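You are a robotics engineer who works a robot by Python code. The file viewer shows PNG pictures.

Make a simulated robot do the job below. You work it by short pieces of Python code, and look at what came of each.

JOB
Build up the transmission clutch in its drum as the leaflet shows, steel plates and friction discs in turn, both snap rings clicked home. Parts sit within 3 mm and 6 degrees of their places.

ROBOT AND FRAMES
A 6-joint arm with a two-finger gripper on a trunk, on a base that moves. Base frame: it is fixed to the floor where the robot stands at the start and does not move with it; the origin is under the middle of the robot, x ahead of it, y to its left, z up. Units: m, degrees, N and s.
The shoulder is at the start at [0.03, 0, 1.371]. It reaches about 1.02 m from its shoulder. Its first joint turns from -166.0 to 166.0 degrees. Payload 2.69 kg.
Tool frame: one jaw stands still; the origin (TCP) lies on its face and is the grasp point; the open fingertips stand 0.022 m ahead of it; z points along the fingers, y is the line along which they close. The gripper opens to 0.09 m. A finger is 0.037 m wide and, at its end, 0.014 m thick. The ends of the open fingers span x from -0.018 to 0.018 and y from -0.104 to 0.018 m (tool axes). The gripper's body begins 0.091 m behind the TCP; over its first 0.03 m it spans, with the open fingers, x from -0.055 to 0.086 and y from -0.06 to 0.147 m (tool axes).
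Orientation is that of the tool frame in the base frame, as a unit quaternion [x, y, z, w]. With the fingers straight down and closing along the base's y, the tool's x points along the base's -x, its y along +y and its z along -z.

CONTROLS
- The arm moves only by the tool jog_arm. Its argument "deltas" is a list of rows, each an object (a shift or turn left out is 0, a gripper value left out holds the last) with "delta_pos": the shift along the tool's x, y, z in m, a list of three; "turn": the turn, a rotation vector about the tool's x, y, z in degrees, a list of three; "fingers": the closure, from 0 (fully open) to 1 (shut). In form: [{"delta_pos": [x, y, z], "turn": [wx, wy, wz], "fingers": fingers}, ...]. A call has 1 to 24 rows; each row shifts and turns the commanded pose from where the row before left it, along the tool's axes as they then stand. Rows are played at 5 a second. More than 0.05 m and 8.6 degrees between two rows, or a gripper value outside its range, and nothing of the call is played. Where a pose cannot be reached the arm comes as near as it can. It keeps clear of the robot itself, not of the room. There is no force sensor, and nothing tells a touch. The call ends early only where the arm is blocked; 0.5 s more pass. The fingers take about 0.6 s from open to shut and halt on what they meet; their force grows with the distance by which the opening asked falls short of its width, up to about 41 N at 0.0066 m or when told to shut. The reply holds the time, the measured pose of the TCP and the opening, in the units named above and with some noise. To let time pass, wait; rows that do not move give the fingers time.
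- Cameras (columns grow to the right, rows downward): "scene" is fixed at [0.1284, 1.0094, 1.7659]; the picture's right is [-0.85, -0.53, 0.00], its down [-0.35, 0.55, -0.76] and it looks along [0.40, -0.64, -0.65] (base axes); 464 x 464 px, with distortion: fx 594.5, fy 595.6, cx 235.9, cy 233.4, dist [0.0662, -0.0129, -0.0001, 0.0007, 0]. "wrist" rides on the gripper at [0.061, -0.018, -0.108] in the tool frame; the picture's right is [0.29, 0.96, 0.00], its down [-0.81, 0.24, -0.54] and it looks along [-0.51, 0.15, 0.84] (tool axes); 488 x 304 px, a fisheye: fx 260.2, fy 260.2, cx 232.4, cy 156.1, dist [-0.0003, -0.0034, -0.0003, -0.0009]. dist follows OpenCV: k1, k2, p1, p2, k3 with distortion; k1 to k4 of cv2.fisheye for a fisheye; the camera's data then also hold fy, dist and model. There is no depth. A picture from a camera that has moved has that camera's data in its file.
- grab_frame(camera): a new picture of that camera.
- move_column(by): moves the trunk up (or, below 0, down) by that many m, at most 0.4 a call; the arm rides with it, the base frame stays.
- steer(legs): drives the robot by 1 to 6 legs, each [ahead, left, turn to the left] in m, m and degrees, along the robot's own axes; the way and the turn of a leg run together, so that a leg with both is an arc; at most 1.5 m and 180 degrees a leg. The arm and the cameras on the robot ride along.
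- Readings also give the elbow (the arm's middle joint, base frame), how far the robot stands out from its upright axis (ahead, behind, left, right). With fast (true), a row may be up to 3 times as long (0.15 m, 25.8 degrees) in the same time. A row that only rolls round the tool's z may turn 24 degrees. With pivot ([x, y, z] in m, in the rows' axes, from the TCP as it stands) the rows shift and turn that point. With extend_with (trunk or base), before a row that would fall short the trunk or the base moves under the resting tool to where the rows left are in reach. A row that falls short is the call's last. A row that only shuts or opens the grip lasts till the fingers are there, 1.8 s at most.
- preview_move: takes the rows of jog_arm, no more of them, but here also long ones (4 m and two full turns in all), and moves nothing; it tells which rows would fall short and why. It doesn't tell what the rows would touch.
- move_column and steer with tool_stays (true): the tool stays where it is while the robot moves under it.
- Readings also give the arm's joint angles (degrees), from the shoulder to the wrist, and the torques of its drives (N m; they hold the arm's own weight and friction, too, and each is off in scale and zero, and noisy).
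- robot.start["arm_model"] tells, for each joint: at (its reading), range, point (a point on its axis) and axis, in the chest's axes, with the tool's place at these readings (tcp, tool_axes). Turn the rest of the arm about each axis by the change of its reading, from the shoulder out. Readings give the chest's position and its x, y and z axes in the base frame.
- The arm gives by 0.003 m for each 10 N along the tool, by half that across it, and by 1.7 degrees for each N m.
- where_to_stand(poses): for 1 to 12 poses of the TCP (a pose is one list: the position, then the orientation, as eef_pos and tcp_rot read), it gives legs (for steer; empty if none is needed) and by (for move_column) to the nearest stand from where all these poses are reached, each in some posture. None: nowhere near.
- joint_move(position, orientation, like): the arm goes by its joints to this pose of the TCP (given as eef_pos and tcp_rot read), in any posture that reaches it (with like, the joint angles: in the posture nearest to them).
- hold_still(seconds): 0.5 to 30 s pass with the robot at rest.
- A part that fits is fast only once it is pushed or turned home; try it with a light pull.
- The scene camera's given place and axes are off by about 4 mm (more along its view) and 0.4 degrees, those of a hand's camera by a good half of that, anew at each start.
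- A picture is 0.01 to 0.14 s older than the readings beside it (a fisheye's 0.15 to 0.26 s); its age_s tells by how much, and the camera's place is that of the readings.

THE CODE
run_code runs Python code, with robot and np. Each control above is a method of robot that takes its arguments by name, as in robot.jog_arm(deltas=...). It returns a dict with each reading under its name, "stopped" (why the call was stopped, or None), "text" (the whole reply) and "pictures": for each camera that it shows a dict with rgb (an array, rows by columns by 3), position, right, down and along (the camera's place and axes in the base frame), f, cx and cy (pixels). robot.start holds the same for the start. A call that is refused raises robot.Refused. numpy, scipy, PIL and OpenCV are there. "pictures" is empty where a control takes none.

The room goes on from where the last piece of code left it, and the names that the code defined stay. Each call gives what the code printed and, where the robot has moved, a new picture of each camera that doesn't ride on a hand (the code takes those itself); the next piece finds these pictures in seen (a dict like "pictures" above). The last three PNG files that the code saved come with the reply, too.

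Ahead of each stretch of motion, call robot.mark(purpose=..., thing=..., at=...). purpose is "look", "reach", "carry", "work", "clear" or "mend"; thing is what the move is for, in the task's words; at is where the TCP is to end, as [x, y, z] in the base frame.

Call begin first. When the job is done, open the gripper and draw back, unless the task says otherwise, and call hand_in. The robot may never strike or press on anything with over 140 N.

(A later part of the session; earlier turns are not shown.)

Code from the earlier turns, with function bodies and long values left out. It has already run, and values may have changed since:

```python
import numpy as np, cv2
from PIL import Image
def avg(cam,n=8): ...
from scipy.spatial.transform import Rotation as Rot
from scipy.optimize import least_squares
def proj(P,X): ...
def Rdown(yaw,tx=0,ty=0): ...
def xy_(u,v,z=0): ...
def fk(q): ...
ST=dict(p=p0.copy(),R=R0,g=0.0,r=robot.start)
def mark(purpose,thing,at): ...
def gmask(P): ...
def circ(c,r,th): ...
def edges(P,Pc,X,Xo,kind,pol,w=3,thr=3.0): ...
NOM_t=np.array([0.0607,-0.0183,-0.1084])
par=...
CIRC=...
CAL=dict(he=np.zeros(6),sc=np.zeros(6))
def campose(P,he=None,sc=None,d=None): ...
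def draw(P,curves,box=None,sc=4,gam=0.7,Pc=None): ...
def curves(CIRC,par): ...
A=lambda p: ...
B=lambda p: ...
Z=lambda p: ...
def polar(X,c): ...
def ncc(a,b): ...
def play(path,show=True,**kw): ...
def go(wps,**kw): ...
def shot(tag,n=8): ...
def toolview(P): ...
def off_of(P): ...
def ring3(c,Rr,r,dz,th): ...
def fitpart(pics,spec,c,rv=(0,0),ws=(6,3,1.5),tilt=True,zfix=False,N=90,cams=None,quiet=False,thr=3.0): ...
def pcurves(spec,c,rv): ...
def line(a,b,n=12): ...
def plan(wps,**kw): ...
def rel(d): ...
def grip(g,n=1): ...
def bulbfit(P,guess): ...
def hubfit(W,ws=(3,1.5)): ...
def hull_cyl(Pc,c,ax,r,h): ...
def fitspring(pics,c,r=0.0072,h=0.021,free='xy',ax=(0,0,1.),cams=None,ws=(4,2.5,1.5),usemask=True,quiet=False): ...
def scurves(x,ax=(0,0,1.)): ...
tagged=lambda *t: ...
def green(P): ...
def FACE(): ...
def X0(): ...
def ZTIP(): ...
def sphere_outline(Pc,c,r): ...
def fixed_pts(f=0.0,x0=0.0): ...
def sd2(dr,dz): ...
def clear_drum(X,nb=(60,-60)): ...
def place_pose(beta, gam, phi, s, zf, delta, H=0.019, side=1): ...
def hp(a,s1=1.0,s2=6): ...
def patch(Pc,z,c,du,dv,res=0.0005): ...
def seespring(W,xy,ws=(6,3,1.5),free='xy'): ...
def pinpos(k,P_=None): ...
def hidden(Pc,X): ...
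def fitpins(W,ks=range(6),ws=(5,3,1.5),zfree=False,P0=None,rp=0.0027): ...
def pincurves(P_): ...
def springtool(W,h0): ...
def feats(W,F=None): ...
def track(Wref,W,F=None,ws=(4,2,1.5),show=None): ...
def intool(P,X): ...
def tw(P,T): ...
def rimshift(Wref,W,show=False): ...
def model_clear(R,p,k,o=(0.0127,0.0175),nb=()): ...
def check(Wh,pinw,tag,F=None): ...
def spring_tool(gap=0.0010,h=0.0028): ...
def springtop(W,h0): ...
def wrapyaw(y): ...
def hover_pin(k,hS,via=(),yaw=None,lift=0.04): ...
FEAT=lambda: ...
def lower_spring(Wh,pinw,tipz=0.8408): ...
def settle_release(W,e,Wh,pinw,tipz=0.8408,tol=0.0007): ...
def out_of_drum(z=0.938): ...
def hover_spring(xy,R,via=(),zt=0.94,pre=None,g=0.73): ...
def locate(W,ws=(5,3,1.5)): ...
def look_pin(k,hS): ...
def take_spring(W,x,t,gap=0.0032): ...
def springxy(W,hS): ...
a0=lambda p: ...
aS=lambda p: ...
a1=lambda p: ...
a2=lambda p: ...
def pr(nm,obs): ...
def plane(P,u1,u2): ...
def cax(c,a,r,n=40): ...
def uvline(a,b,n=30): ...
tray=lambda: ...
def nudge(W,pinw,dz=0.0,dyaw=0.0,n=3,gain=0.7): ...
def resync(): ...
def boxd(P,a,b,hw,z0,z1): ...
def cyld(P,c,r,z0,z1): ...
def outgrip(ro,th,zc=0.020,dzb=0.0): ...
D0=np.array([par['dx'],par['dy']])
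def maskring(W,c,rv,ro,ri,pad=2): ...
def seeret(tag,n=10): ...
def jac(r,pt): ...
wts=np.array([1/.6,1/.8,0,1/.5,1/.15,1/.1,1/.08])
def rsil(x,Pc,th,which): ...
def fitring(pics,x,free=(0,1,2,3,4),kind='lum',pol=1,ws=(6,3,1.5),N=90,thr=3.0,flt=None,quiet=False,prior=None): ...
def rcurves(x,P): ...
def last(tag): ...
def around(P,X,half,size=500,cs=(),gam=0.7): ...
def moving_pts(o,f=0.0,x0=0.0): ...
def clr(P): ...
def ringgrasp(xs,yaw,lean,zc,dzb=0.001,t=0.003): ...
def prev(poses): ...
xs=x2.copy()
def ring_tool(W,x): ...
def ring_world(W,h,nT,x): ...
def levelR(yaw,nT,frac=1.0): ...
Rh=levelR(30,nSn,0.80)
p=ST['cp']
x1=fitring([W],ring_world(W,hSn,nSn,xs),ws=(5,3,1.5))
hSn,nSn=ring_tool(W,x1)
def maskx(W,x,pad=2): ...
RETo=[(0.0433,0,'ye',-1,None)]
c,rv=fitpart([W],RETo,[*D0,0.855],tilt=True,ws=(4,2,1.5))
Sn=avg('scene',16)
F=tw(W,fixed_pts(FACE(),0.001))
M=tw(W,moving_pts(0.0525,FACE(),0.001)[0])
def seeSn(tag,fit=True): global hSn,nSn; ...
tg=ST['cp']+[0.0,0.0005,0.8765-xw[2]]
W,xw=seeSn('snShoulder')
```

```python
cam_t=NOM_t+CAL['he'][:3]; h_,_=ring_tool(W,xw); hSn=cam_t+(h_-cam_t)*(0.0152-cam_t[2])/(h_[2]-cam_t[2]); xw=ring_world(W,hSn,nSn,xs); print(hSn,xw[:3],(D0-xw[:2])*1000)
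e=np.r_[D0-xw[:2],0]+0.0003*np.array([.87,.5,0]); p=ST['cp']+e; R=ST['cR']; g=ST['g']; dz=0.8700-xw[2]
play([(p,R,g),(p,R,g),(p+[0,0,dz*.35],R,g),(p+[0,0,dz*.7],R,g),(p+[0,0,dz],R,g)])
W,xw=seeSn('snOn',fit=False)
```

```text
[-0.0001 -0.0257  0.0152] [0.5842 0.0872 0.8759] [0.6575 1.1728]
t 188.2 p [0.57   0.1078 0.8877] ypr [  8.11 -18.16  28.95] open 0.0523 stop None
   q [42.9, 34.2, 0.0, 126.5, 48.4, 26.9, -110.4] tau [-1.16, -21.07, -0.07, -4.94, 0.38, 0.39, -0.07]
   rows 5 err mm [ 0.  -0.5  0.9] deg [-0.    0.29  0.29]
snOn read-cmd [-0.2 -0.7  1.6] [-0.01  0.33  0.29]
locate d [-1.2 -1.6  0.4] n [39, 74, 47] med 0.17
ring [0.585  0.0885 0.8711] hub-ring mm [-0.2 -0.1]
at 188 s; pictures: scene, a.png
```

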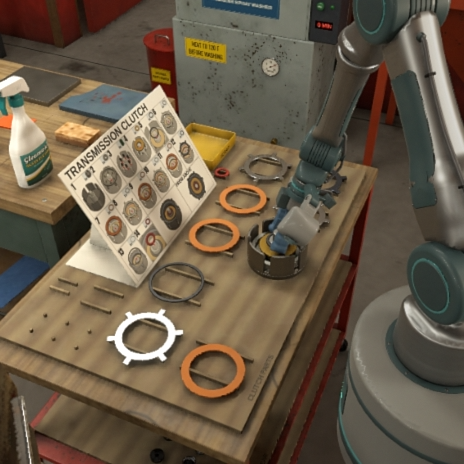

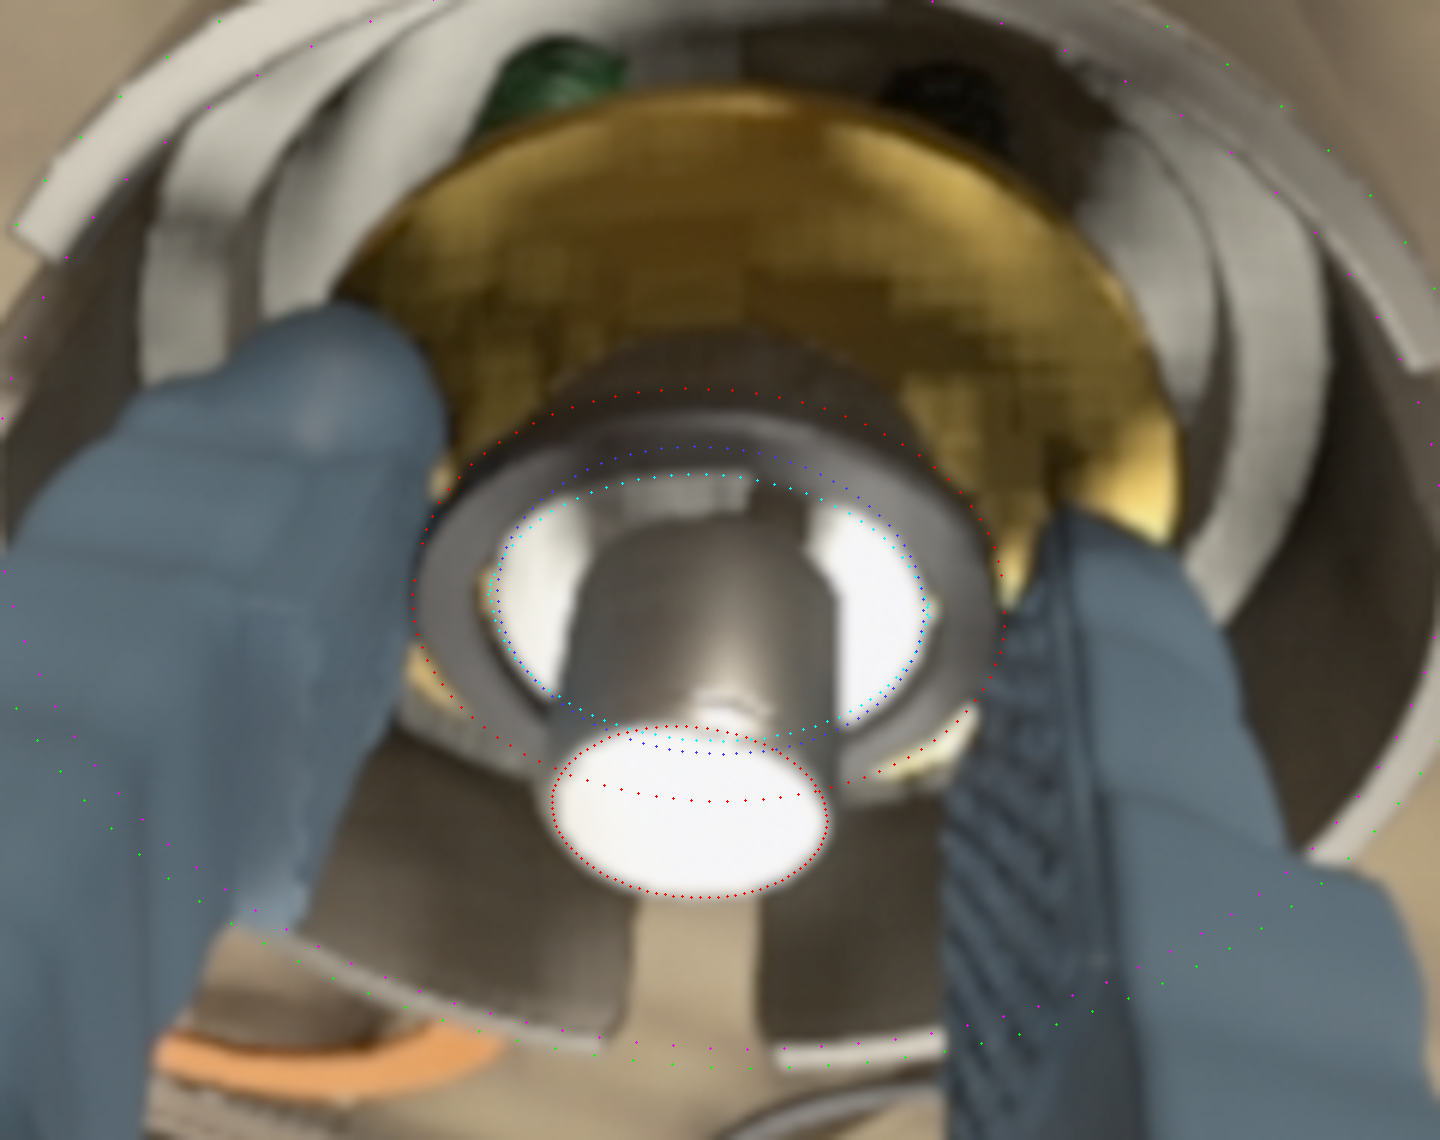

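```python
p=ST['cp']; R=ST['cR']; g=ST['g']
play([(p+[0,0,-0.0015],R,g),(p+[0,0,-0.003],R,g),(p+[0,0,-0.0038],R,g)])
W,xw=seeSn('snOn2',fit=False)
```

```text
t 188.9 p [0.5694 0.1076 0.8869] ypr [  7.47 -18.14  29.28] open 0.0523 stop None
   q [42.7, 34.2, 0.0, 126.8, 49.4, 26.1, -111.4] tau [-1.0, -16.58, -0.45, -5.34, 0.53, 0.11, 0.16]
   rows 3 err mm [-0.6 -0.7  3.9] deg [-0.55  0.01  0.41]
snOn2 read-cmd [-0.6 -1.6  4.1] [-0.59 -0.02  0.35]
locate d [-1.1 -0.8 -0.8] n [40, 68, 52] med 0.19
ring [0.5849 0.0882 0.8688] hub-ring mm [-0.1  0.2]
at 189 s; pictures: scene, a.png
```

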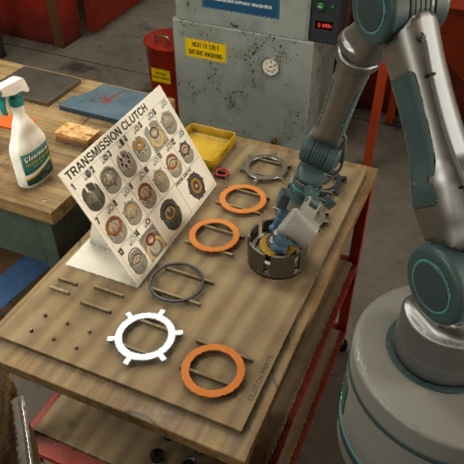

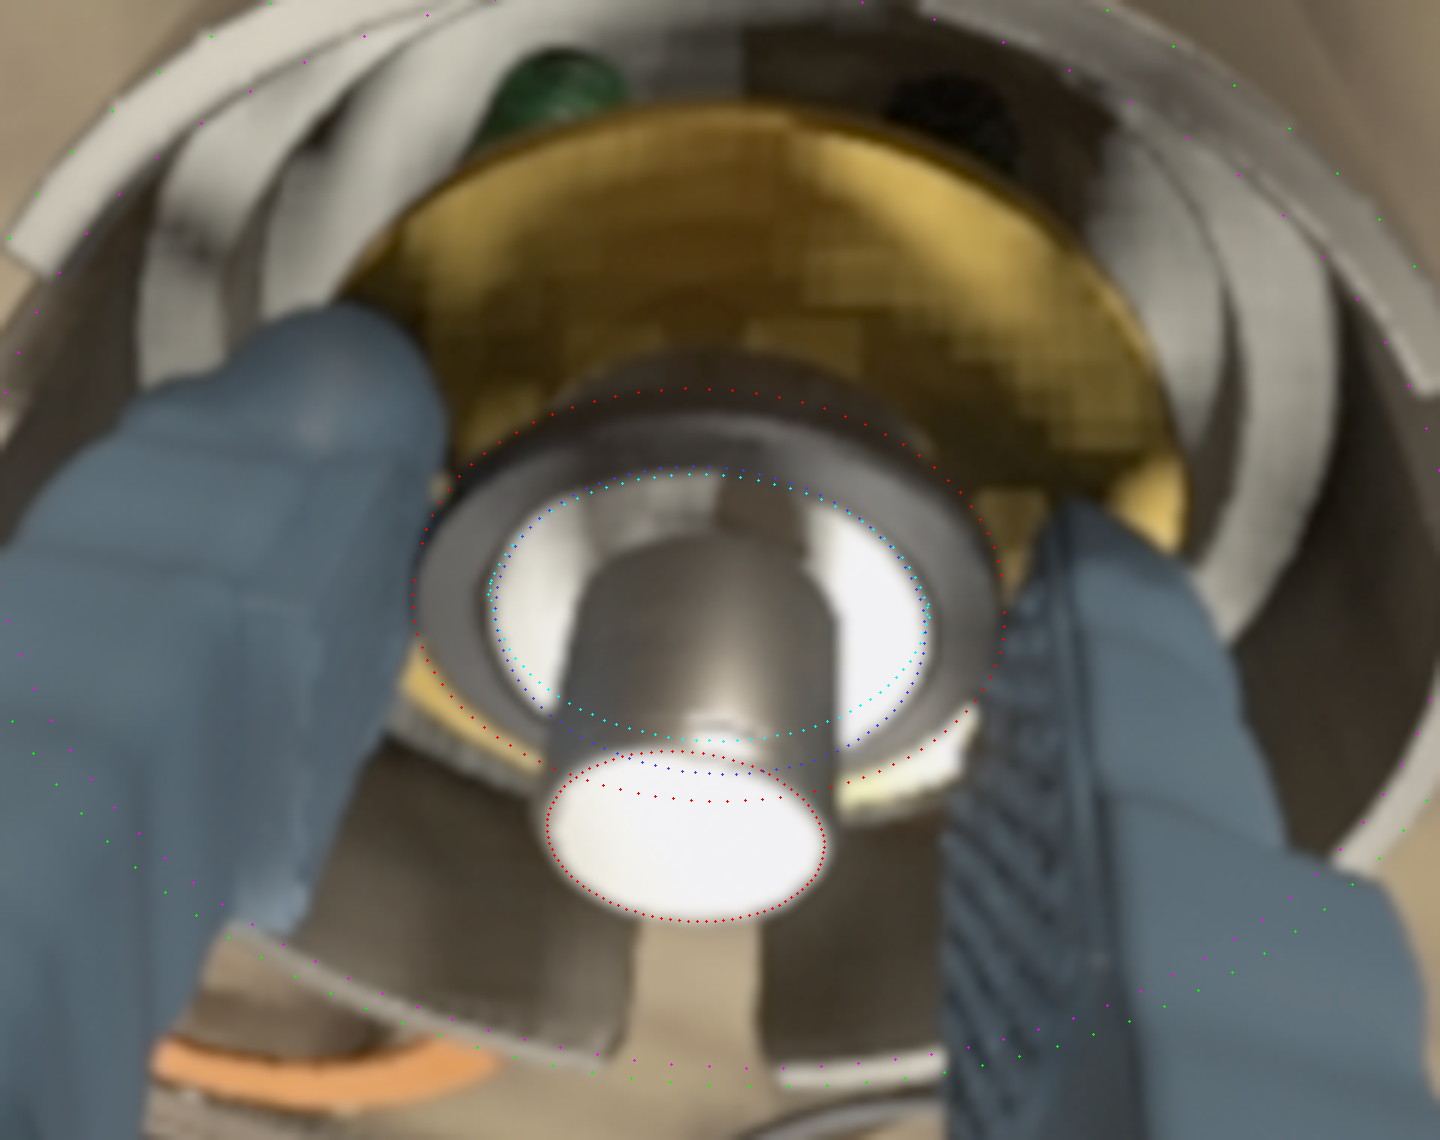

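```python
p=ST['cp']; R=ST['cR']; yv=R.apply([0,1,0]); yv[2]=0
play([(p+[0,0,0.0022],R,ST['g']),(p+[0,0,0.0025],R,0.365),(p+[0,0,0.003]+0.0015*yv,R,0.365),(p+[0,0,0.003]+0.0015*yv,R,0.365),(p+[0,0,0.003]+0.0015*yv,R,0.365)])
W=shot('snRel',12); W['d']=np.zeros(6); locate(W,ws=(5,3,1.5))
x0=np.r_[D0,0.8585,0,0,xs[5:]]
c,rv=fitpart([W],RETo,[*D0,0.855],tilt=True,ws=(4,2,1.5))
Image.fromarray(draw(W,rcurves(x0,W)+pcurves(RETo,c,rv)+curves(CIRC[9:],par),(70,20,310,210),6)).save('a.png')
```

```text
t 190.6 p [0.5701 0.1091 0.8865] ypr [  7.28 -18.55  29.05] open 0.0575 stop None
   q [42.7, 34.2, 0.0, 127.0, 50.3, 26.1, -112.3] tau [-0.23, -18.03, 0.31, -2.65, 0.1, 0.97, 0.0]
   rows 5 err mm [ 0.9 -0.5  0.5] deg [-0.51 -0.43  0.13]
snRel read-cmd [ 1.7 -1.2  0.9] [-0.48 -0.35  0.17]
locate d [-1.4 -1.8 -0.7] n [37, 67, 76] med 0.26
fit [0.5848 0.0894 0.8549] tilt deg [0.99 0.14] n 44 med 0.21 inl 35
at 191 s; pictures: scene, a.png
```

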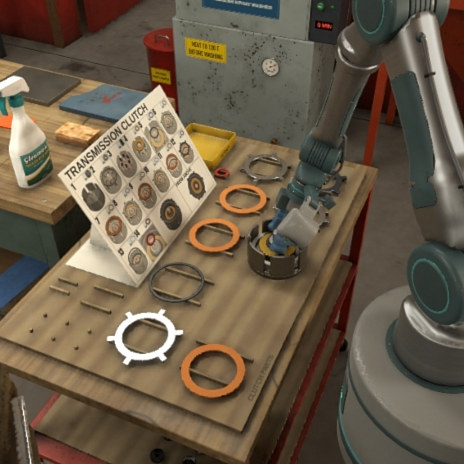

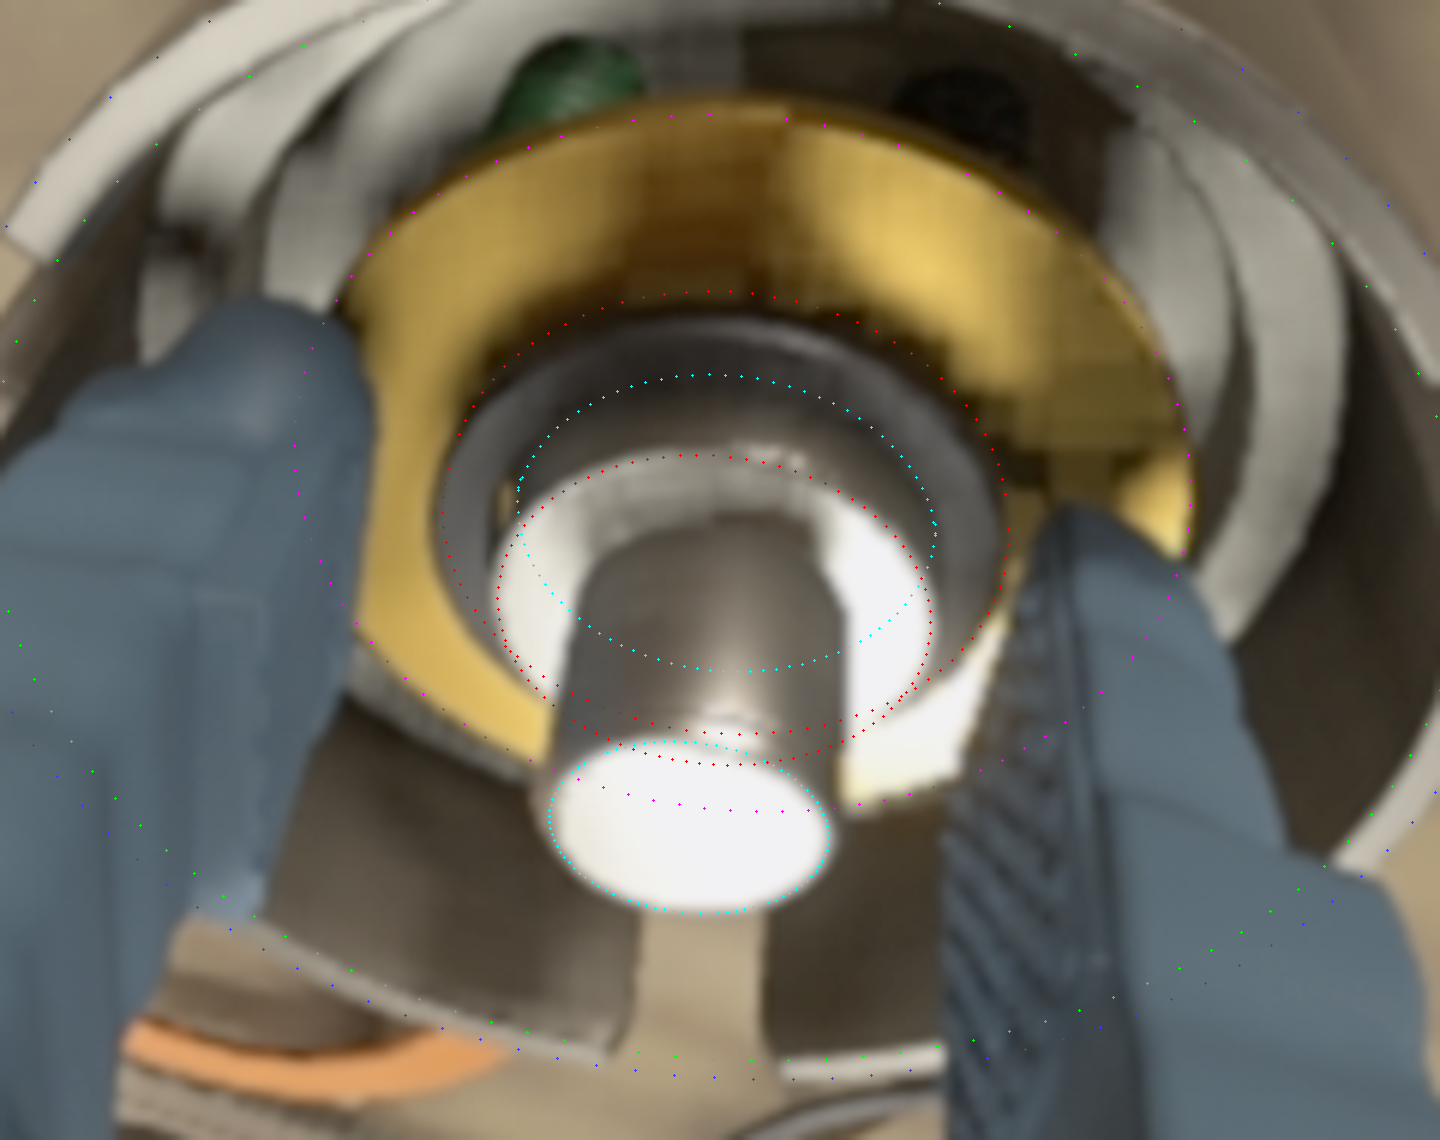

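```python
xr=fitring([W],x0,free=(0,1,2),ws=(3,1.5),flt=lambda th,wh,X,Pc:(wh=='o')&(((X-Pc['position'])[:,:2]*np.c_[np.cos(th),np.sin(th)]).sum(1)>-0.03))
hP=np.array([0.001,-0.0201,0.0245]); RP=Rdown(30,-8.2); offP=np.array([-0.0011,-0.0012,0.0005])
tgP=np.r_[D0,0.8585]-RP.apply(hP)-offP
mark('work','small snap ring',tgP)
piv=np.array([0.001,-0.0235,0.016]); a0=ST['cp']+ST['cR'].apply(piv); a1=tgP+[0,0,0.004]+RP.apply(piv)+0.0008*RP.apply([0,1,0])
from scipy.spatial.transform import Slerp
sl=Slerp([0,1],Rot.concatenate([ST['cR'],RP])); path=[]
for s in (0.08,0.25,0.5,0.75,0.92,1.0):
    R=sl(s); path.append((a0+(a1-a0)*s+[0,0,0.003*np.sin(np.pi*s)]-R.apply(piv),R,0.365 if s<0.9 else 0.52))
path+=[(tgP+[0,0,0.004],RP,0.52)]*2
play(path)
W=shot('snPre',12); W['d']=np.zeros(6); locate(W,ws=(5,3,1.5)); print('axis in tool',intool(W,np.r_[D0,0.8585]))
c,rv=fitpart([W],RETo,[*D0,0.855],tilt=True,ws=(4,2,1.5))
Image.fromarray(draw(W,rcurves(xr,W)+pcurves(RETo,c,rv)+curves(CIRC[9:],par),(70,20,310,210),6)).save('a.png')
```

```text
ring [0.5838 0.087  0.8626] tilt [0. 0.] ro ri t [26.6 19.9  2.8] n 43 med 0.17 inl 32
t 192.3 p [0.5782 0.1046 0.8909] ypr [ 8.12  0.21 29.87] open 0.0432 stop None
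   q [34.4, 35.8, 0.0, 118.3, 8.2, 33.0, -63.8] tau [0.89, -21.51, -0.02, -6.75, 0.19, -0.37, 0.0]
   rows 8 err mm [-0.4  0.3  1.8] deg [-0.17  0.14 -0.13]
snPre read-cmd [-0.9  0.4  1.1] [-0.06  0.16 -0.08]
locate d [ 0.7 -0.5 -0.8] n [53, 48, 74] med 0.56
axis in tool [ 0.0022 -0.0211  0.0282]
fit [0.5849 0.0895 0.8546] tilt deg [ 1.47 -1.12] n 53 med 0.18 inl 48
at 192 s; pictures: scene, a.png
```

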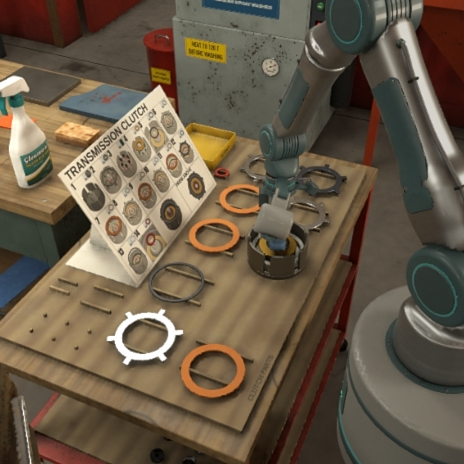

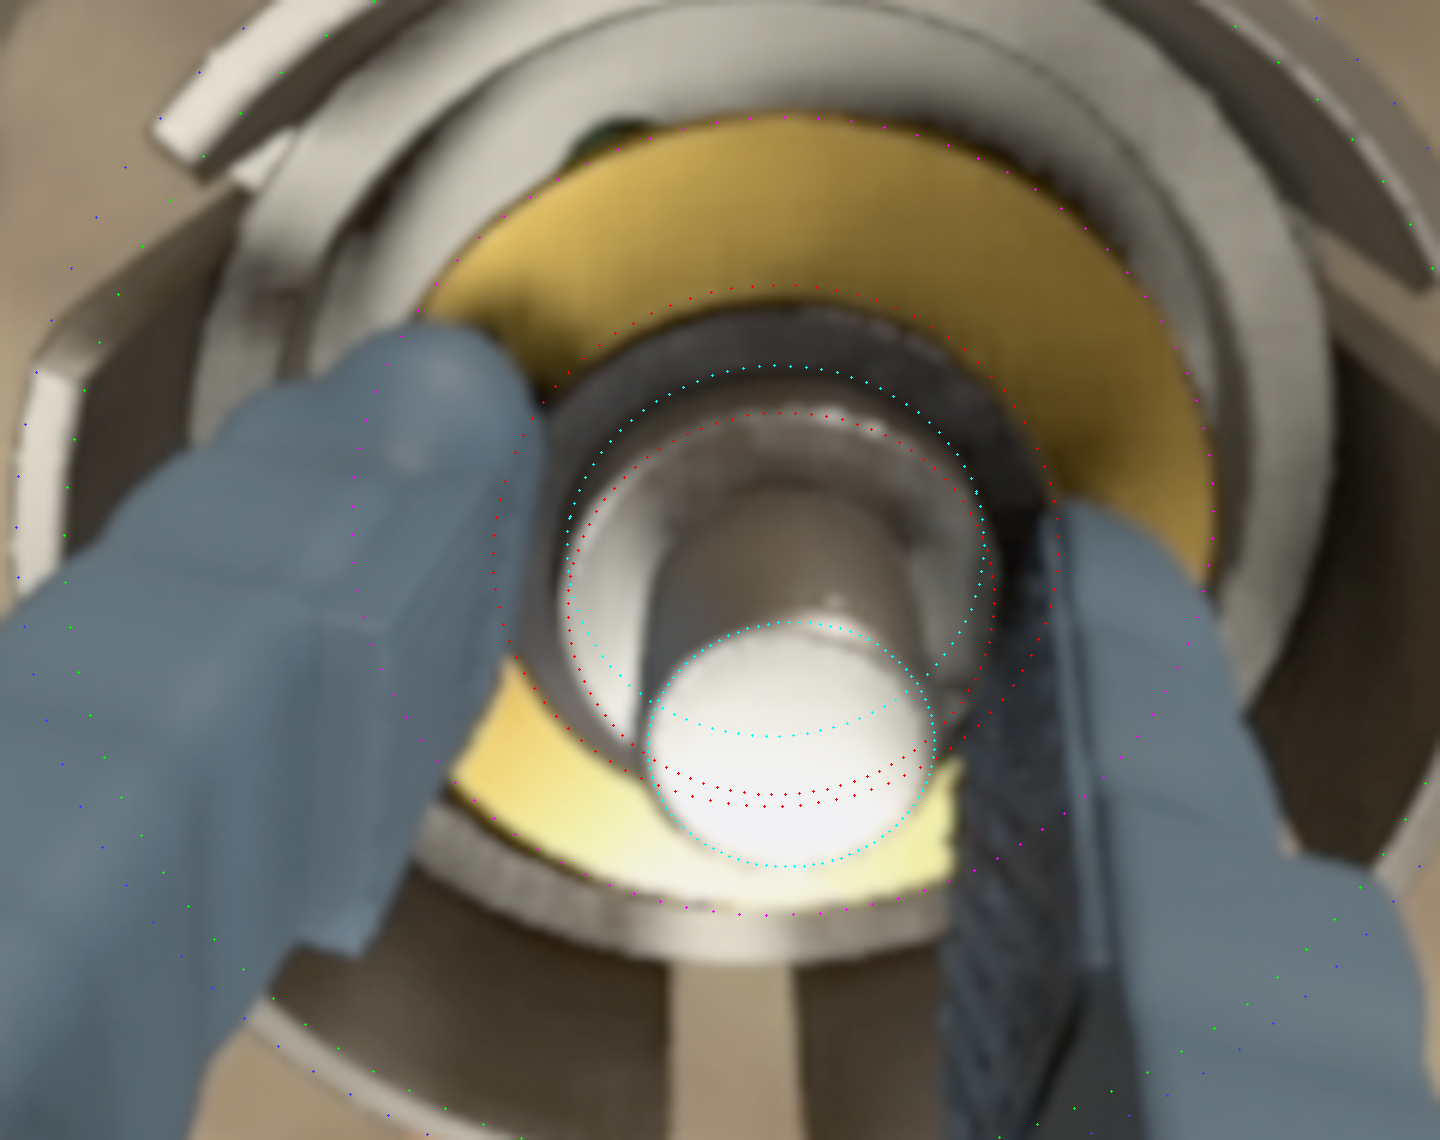

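```python
def locate2(W,ws=(3,1.5),sz=0.003):
    d=W.get('d',np.zeros(6)).copy(); th=np.linspace(0,2*np.pi,200,endpoint=False); c0=[par['dx'],par['dy']]
    L=[(par['dz'],par['dri'],'lum',1,'far'),(par['dz'],par['dro'],'blue',-1,None),(par['tz'],par['tr'],'lum',-1,None)]
    for w in ws:
        Pc=campose(W,d=d); obs=[]
        for z,r,kind,pol,flt in L:
            t_=th if r>.03 else th[::4]; X=circ([*c0,z],r,t_); u,n,ok=edges(W,Pc,X,circ([*c0,z],r+.002,t_),kind,pol,w,4)
            if r>.03: ok&=np.abs((np.degrees(t_)-8.15+30)%60-30)<19
            if flt: ok&=((X-Pc['position'])[:,:2]*np.c_[np.cos(t_),np.sin(t_)]).sum(1)>0.012
            if ok.sum()>4: obs.append((X[ok],u[ok],n[ok]))
        def res(y,raw=False):
            Q=campose(W,d=y); e=np.concatenate([((proj(Q,X)-u)*n).sum(1) for X,u,n in obs])
            return e if raw else np.r_[np.sign(e)*np.sqrt(np.log1p((e/.6)**2))*.4,y[:2]/.004,y[2]/sz,y[3:]/.0015]
        d=least_squares(res,d,x_scale=.001).x
    W['d']=d; e=res(d,True); print('locate2 d',(d[:3]*1000).round(1),np.degrees(d[3:]).round(2),'n',[len(o[0]) for o in obs],'med',np.median(abs(e)).round(2))
Wa,Wb=last('snRel'),last('snPre'); locate2(Wa); locate2(Wb)
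fo=lambda th,wh,X,Pc:np.full(len(th),wh=='o')
for pcs in ([Wb],[Wa,Wb]):
    xr=fitring(pcs,np.r_[D0,0.860,0,0,xs[5:]],free=(0,1,2),kind='ye',ws=(3,1.5),flt=fo)
    c,rv=fitpart(pcs,RETo,[*D0,0.855],tilt=False,ws=(4,2,1.5))
print(intool(Wb,xr[:3]))
Image.fromarray(np.hstack([draw(P,rcurves(xr,P)[:1]+curves(CIRC[11:],par),(130,55,260,175),7) for P in (Wa,Wb)])).save('a.png')
```

```text
locate2 d [-1.4 -1.8 -0.7] [-0.02  0.01 -0.  ] n [45, 84, 48] med 0.24
locate2 d [ 0.6 -0.5 -1. ] [-0.    0.03  0.  ] n [67, 60, 45] med 0.39
ring [0.5845 0.088  0.8618] tilt [0. 0.] ro ri t [26.6 19.9  2.8] n 41 med 0.09 inl 39
fit [0.5848 0.0893 0.8553] tilt deg [ 0. -0.] n 52 med 0.23 inl 44
ring [0.5847 0.0877 0.8614] tilt [0. 0.] ro ri t [26.6 19.9  2.8] n 91 med 0.4 inl 60
fit [0.5847 0.0894 0.8549] tilt deg [ 0. -0.] n 96 med 0.28 inl 72
[ 0.0027 -0.0213  0.025 ]
at 192 s; pictures: a.png
```

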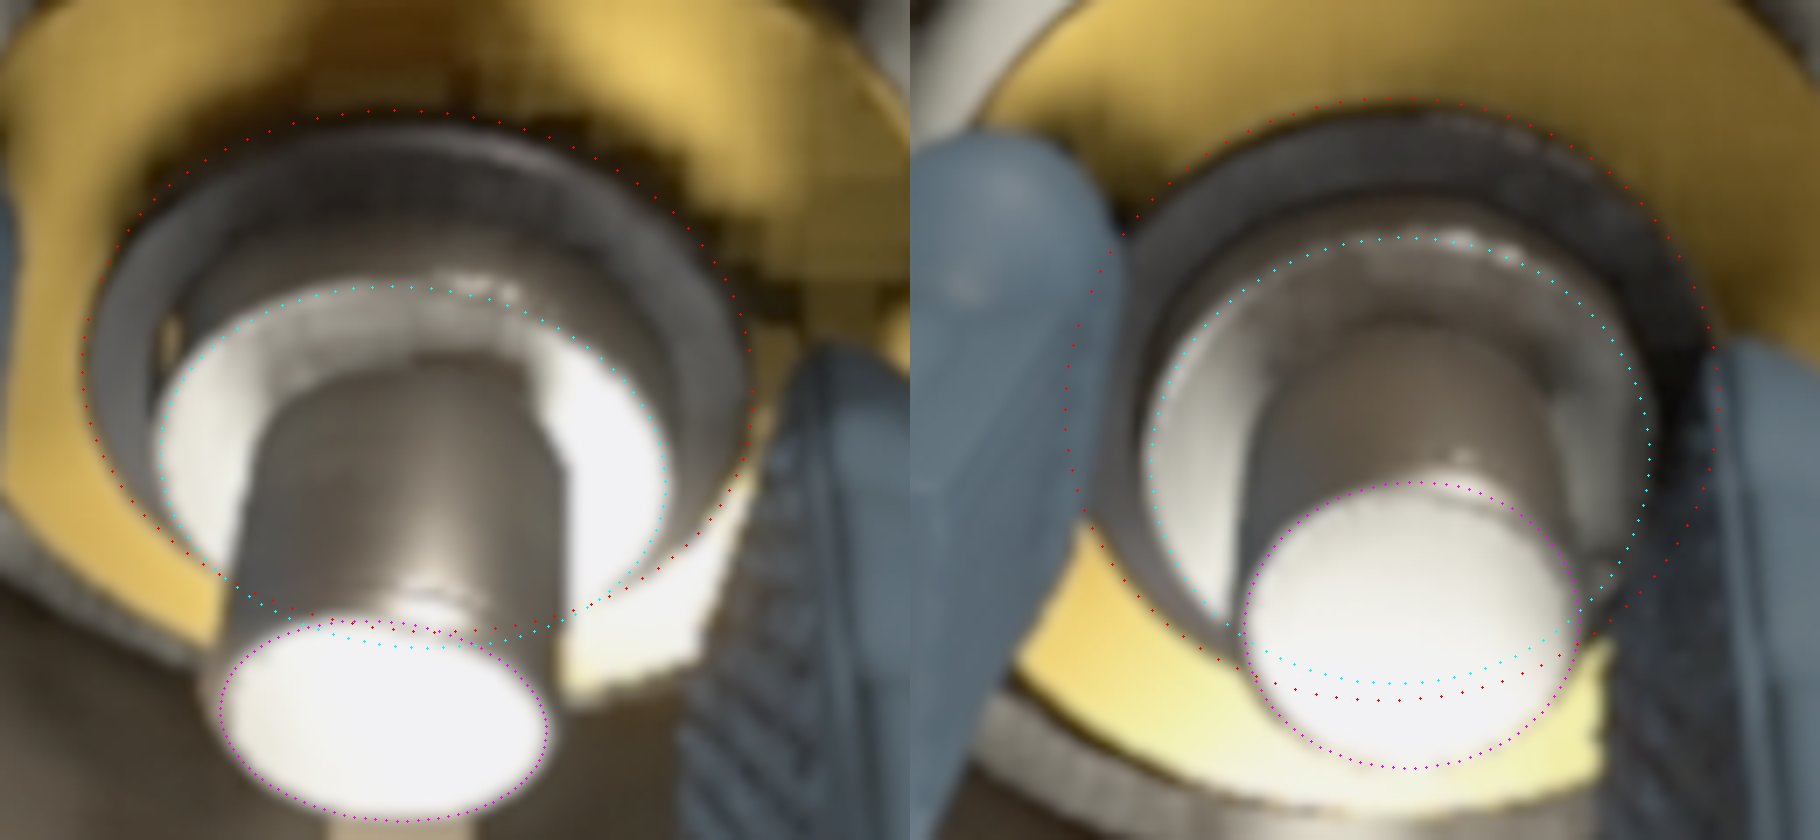

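```python
p=rel([0.0008,-0.0005,0]); R=ST['cR']; pPre=p.copy()
play([(p,R,0.555)]*2+[(p+[0,0,-dz],R,0.555) for dz in (0.002,0.004,0.0065,0.009,0.011,0.011)])
def seepress(tag):
    W=shot(tag,12); W['d']=np.zeros(6); locate(W,ws=(5,3)); locate2(W)
    xr=fitring([W],np.r_[D0,0.860,0,0,xs[5:]],free=(0,1,2),kind='ye',ws=(4,2,1.5),flt=fo)
    c,rv=fitpart([W],RETo,[*D0,0.855],tilt=False,ws=(4,2,1.5)); print('axis in tool',intool(W,xr[:3]),'tips z',tw(W,fixed_pts(FACE(),.001))[:,2].min().round(4),tw(W,moving_pts(W['open'],FACE(),.001)[0])[:,2].min().round(4))
    Image.fromarray(draw(W,rcurves(xr,W)[:1]+pcurves(RETo,c,rv)+curves(CIRC[9:],par),(70,20,310,210),6)).save('a.png'); return W,xr
W,xr=seepress('press1')
```

```text
t 194.1 p [0.577  0.1056 0.8886] ypr [ 7.07  0.24 29.98] open 0.04 stop None
   q [34.1, 36.0, 0.0, 118.5, 7.2, 31.8, -62.6] tau [2.19, -11.7, -0.28, -4.31, -0.29, -2.19, 0.09]
   rows 8 err mm [-1.1  2.1 10.6] deg [-1.1  -0.35 -0.02]
press1 read-cmd [-0.6  2.  10.2] [-1.09 -0.34  0.04]
locate d [ 0.4 -0.7 -0.6] n [54, 48, 78] med 0.51
locate2 d [ 0.4 -0.7 -0.7] [0.   0.03 0.  ] n [68, 60, 43] med 0.4
ring [0.5844 0.088  0.8608] tilt [0. 0.] ro ri t [26.6 19.9  2.8] n 36 med 0.12 inl 34
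fit [0.5848 0.0893 0.8553] tilt deg [ 0. -0.] n 51 med 0.24 inl 44
axis in tool [ 0.0027 -0.0208  0.0243] tips z 0.8602 0.8613
at 194 s; pictures: scene, a.png
```

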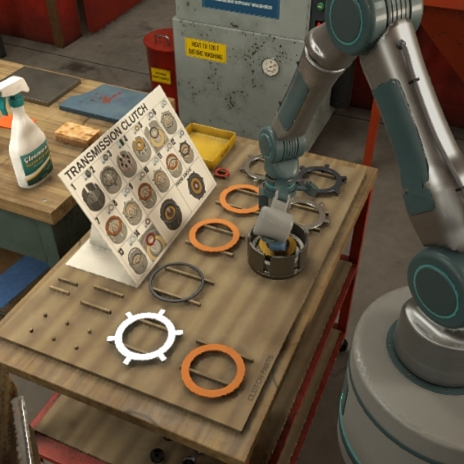

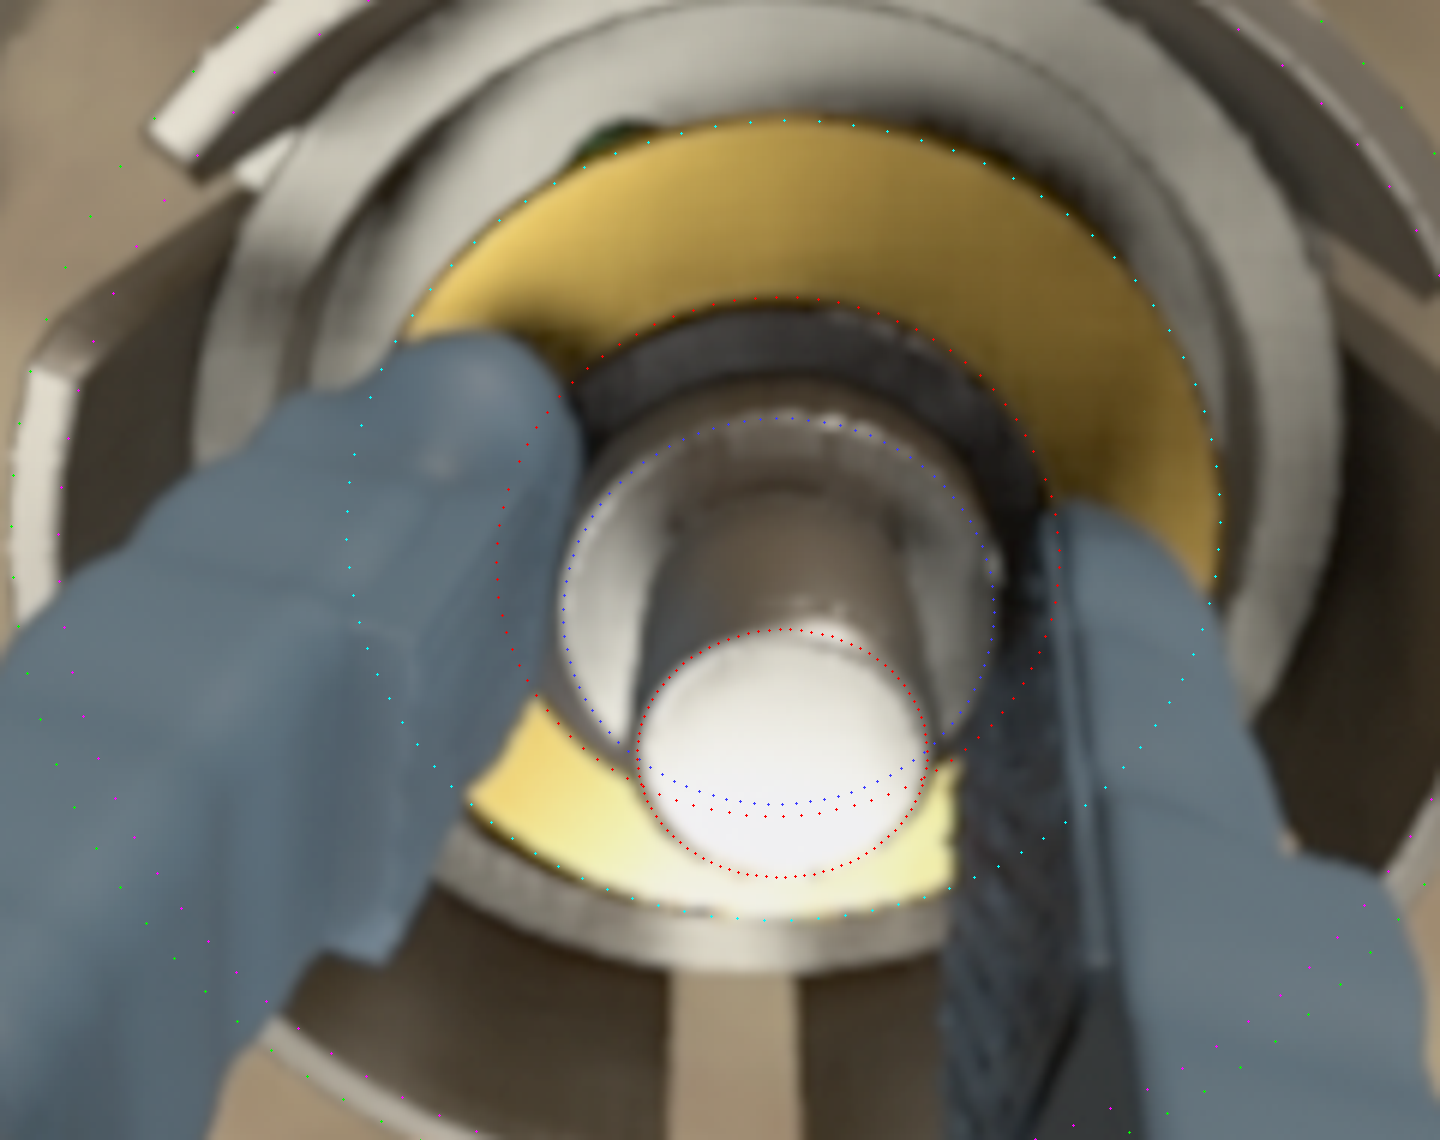

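```python
def force(r,r0,pt):
    dt=np.array(r['joint torques'])-np.array(r0); J=jac(r,np.array(pt)); return np.linalg.lstsq(-J*wts[:,None],dt*wts,rcond=None)[0].round(1)
tau0=[0.89,-22.0,-0.02,-6.75,0.19,-0.37,0.0]; print(force(ST['r'],tau0,[*D0,0.86]))
p=ST['cp']+[0.0004,-0.0008,0]; R=ST['cR']
play([(p+[0,0,-dz],R,0.555) for dz in (0.002,0.004,0.006,0.008,0.008)])
print(force(ST['r'],tau0,[*D0,0.86]))
W,xr=seepress('press2')
```

```text
[-3.3  5.7 27. ]
t 195.2 p [0.5769 0.1057 0.8881] ypr [ 6.56  0.15 29.83] open 0.04 stop None
   q [34.0, 36.1, 0.0, 118.5, 7.0, 31.3, -62.4] tau [2.32, -5.09, -0.35, -2.52, -0.57, -3.27, -0.03]
   rows 5 err mm [-1.6  3.  18.1] deg [-1.49 -0.69 -0.16]
[-6.   8.5 44.7]
press2 read-cmd [-1.1  2.6 18.2] [-1.43 -0.68 -0.11]
locate d [ 0.5 -0.4 -1. ] n [53, 44, 80] med 0.54
locate2 d [ 0.4 -0.4 -1.2] [0.   0.03 0.  ] n [66, 59, 43] med 0.35
ring [0.5844 0.0881 0.8609] tilt [0. 0.] ro ri t [26.6 19.9  2.8] n 37 med 0.08 inl 35
fit [0.5848 0.0893 0.8552] tilt deg [ 0. -0.] n 50 med 0.27 inl 46
axis in tool [ 0.0027 -0.0207  0.024 ] tips z 0.8597 0.8612
at 195 s; pictures: scene, a.png
```

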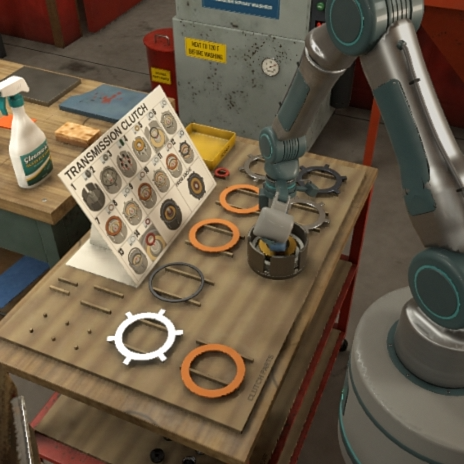

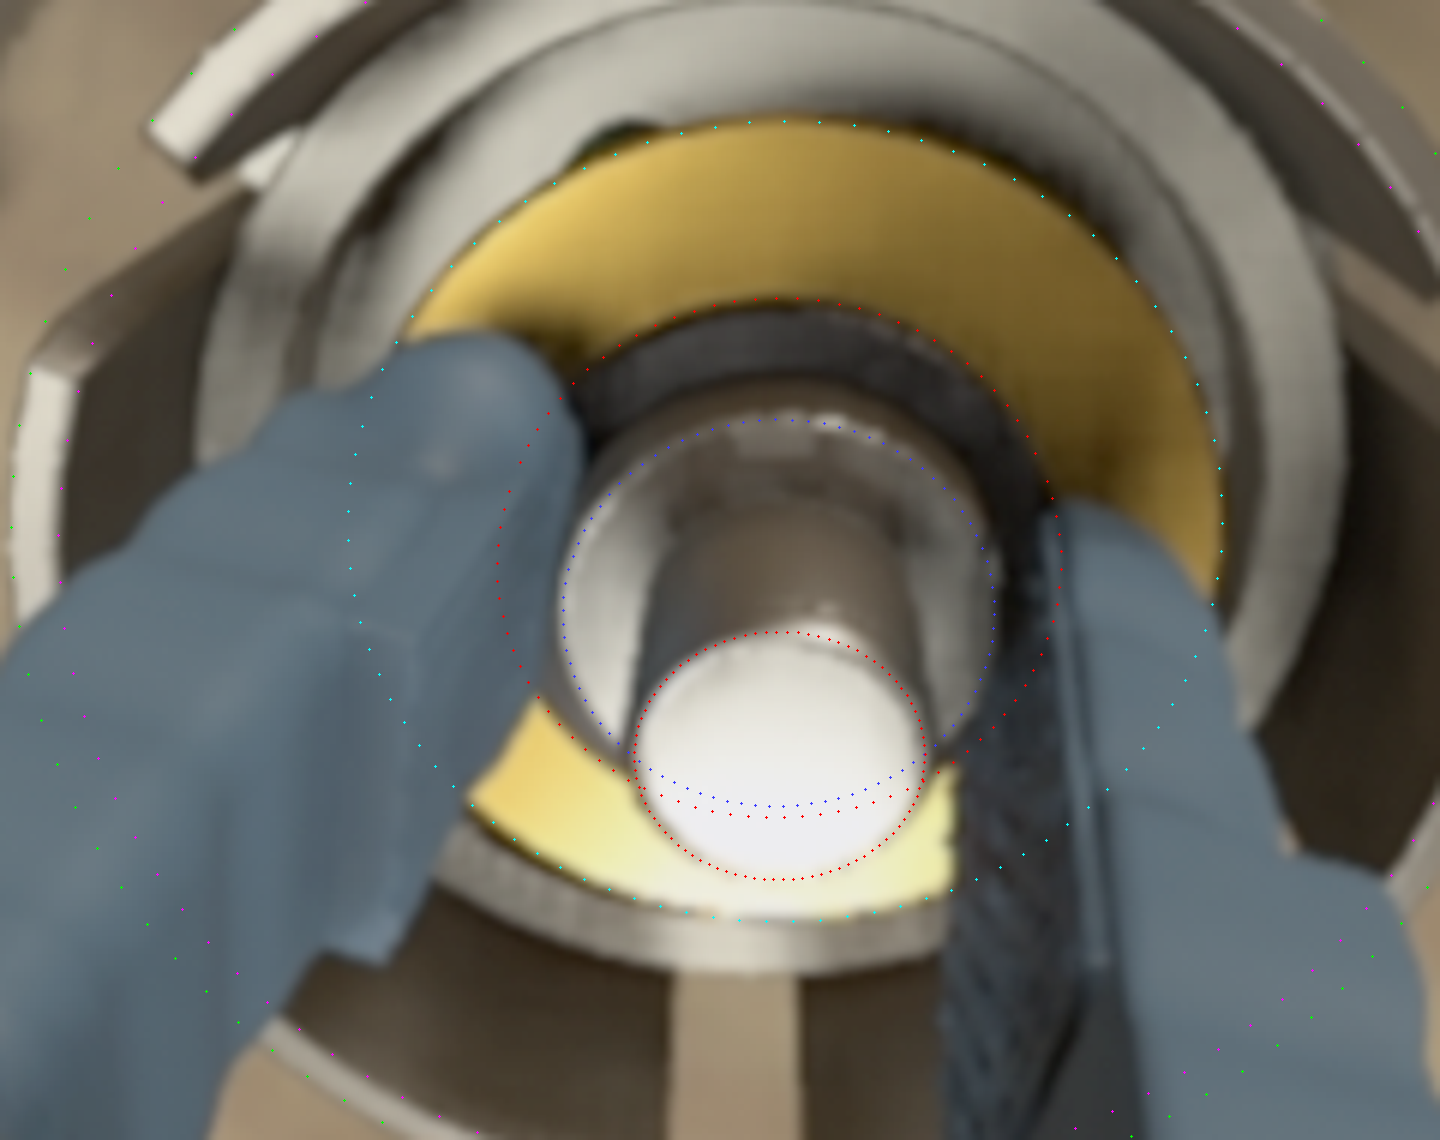

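```python
RG=Rdown(30,-7.8); hG=np.array([0.001,-0.0255,0.0186]); pG=np.r_[0.5845,0.0881,0.8610]-RG.apply(hG)+[0.0003,0.0001,0]; yv=Rdown(30).apply([0,1,0])
mark('work','small snap ring',pG)
p=ST['cp']; up=pPre+[0,0,0.0025]
path=[(p+(up-p)*s,ST['cR'],0.555) for s in (0.25,0.6,0.9,1.0)]
hi=pG+0.002*yv+[0,0,0.0075]
path+=[((up+hi)/2,RG,0.355),(hi,RG,0.355),(hi,RG,0.355),(pG+0.002*yv+[0,0,0.003],RG,0.355),(pG+0.002*yv,RG,0.355),(pG+0.0005*yv,RG,0.355)]+[(pG,RG,0.467)]*4
play(path); tauG=ST['r']['joint torques']
W,xr=seepress('pullGrip')
```

```text
t 198.7 p [0.5739 0.1099 0.8843] ypr [ 7.29  0.18 29.98] open 0.0517 stop None
   q [33.9, 35.7, 0.0, 119.8, 7.7, 30.7, -63.1] tau [1.87, -19.18, 0.18, -5.76, -0.25, -0.7, -0.13]
   rows 14 err mm [-0.4  1.5  1.4] deg [-0.53 -0.09 -0.02]
pullGrip read-cmd [-0.8  1.2  1.5] [-0.51 -0.11  0.07]
locate d [ 0.2 -1.  -0.4] n [51, 53, 80] med 0.53
locate2 d [ 0.2 -1.  -0.5] [-0.01  0.03 -0.  ] n [66, 64, 43] med 0.36
ring [0.5845 0.088  0.8608] tilt [0. 0.] ro ri t [26.6 19.9  2.8] n 50 med 0.14 inl 47
fit [0.5847 0.0894 0.8553] tilt deg [ 0. -0.] n 51 med 0.25 inl 40
axis in tool [ 0.0009 -0.026   0.0199] tips z 0.8567 0.8569
at 199 s; pictures: scene, a.png
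```

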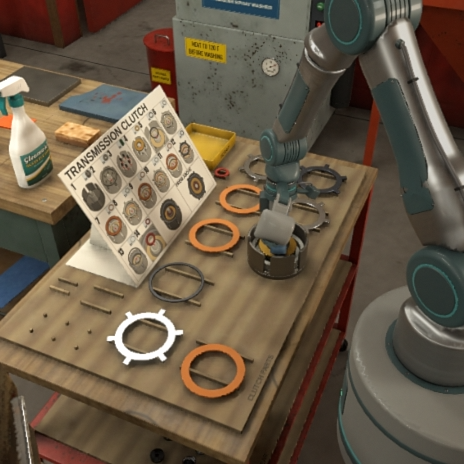

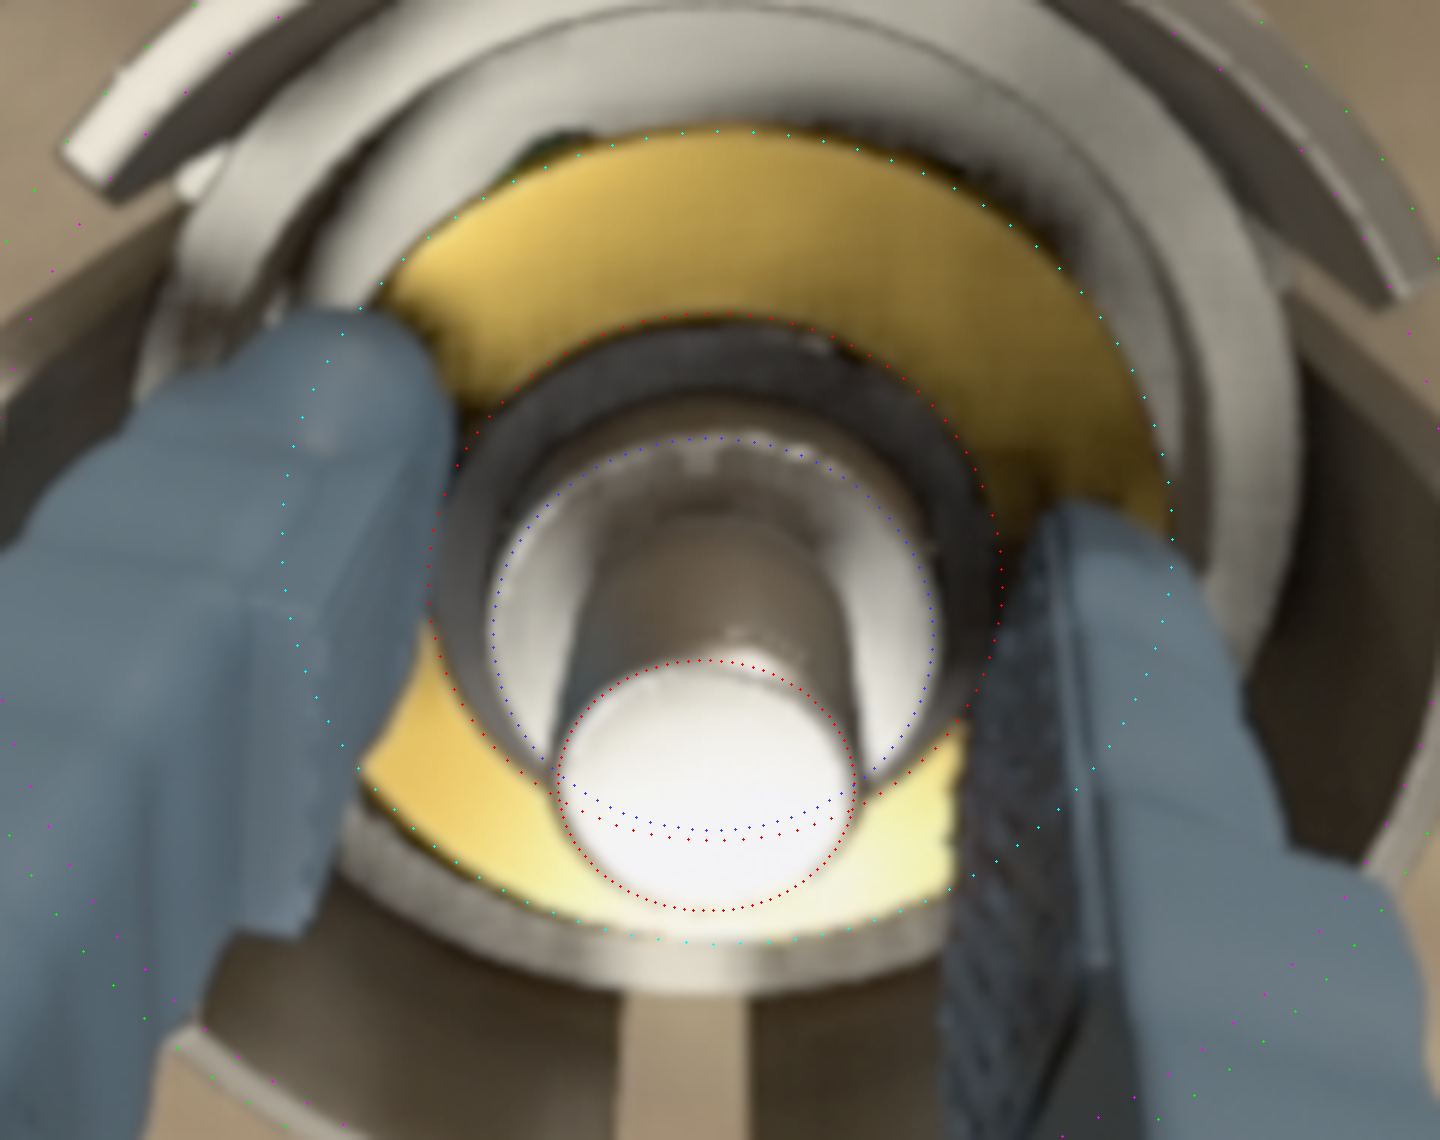

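```python
p=ST['cp']; R=ST['cR']
play([(p+[0,0,dz],R,0.467) for dz in (0.0015,0.003,0.0045,0.0045)])
print('force',force(ST['r'],tau0,[*D0,0.86]))
W,xr=seepress('pull')
```

```text
t 199.6 p [0.5727 0.1097 0.8852] ypr [ 7.88  0.14 30.12] open 0.0511 stop None
   q [34.1, 35.7, 0.0, 119.6, 8.2, 31.5, -63.8] tau [2.25, -23.3, 0.23, -6.7, -0.2, -0.07, 0.03]
   rows 4 err mm [-1.6  1.3 -2.2] deg [-0.    0.16  0.12]
force [ 2.6  2.  -3.9]
pull read-cmd [-1.4  1.1 -2.2] [0.04 0.2  0.15]
locate d [ 0.9 -1.  -0.7] n [53, 52, 78] med 0.52
locate2 d [ 0.9 -1.  -0.9] [-0.02  0.02  0.  ] n [66, 64, 42] med 0.39
ring [0.5845 0.0881 0.8608] tilt [0. 0.] ro ri t [26.6 19.9  2.8] n 50 med 0.09 inl 46
fit [0.5847 0.0894 0.8552] tilt deg [ 0. -0.] n 51 med 0.3 inl 38
axis in tool [ 0.0009 -0.026   0.0201] tips z 0.8572 0.8566
at 200 s; pictures: scene, a.png
```

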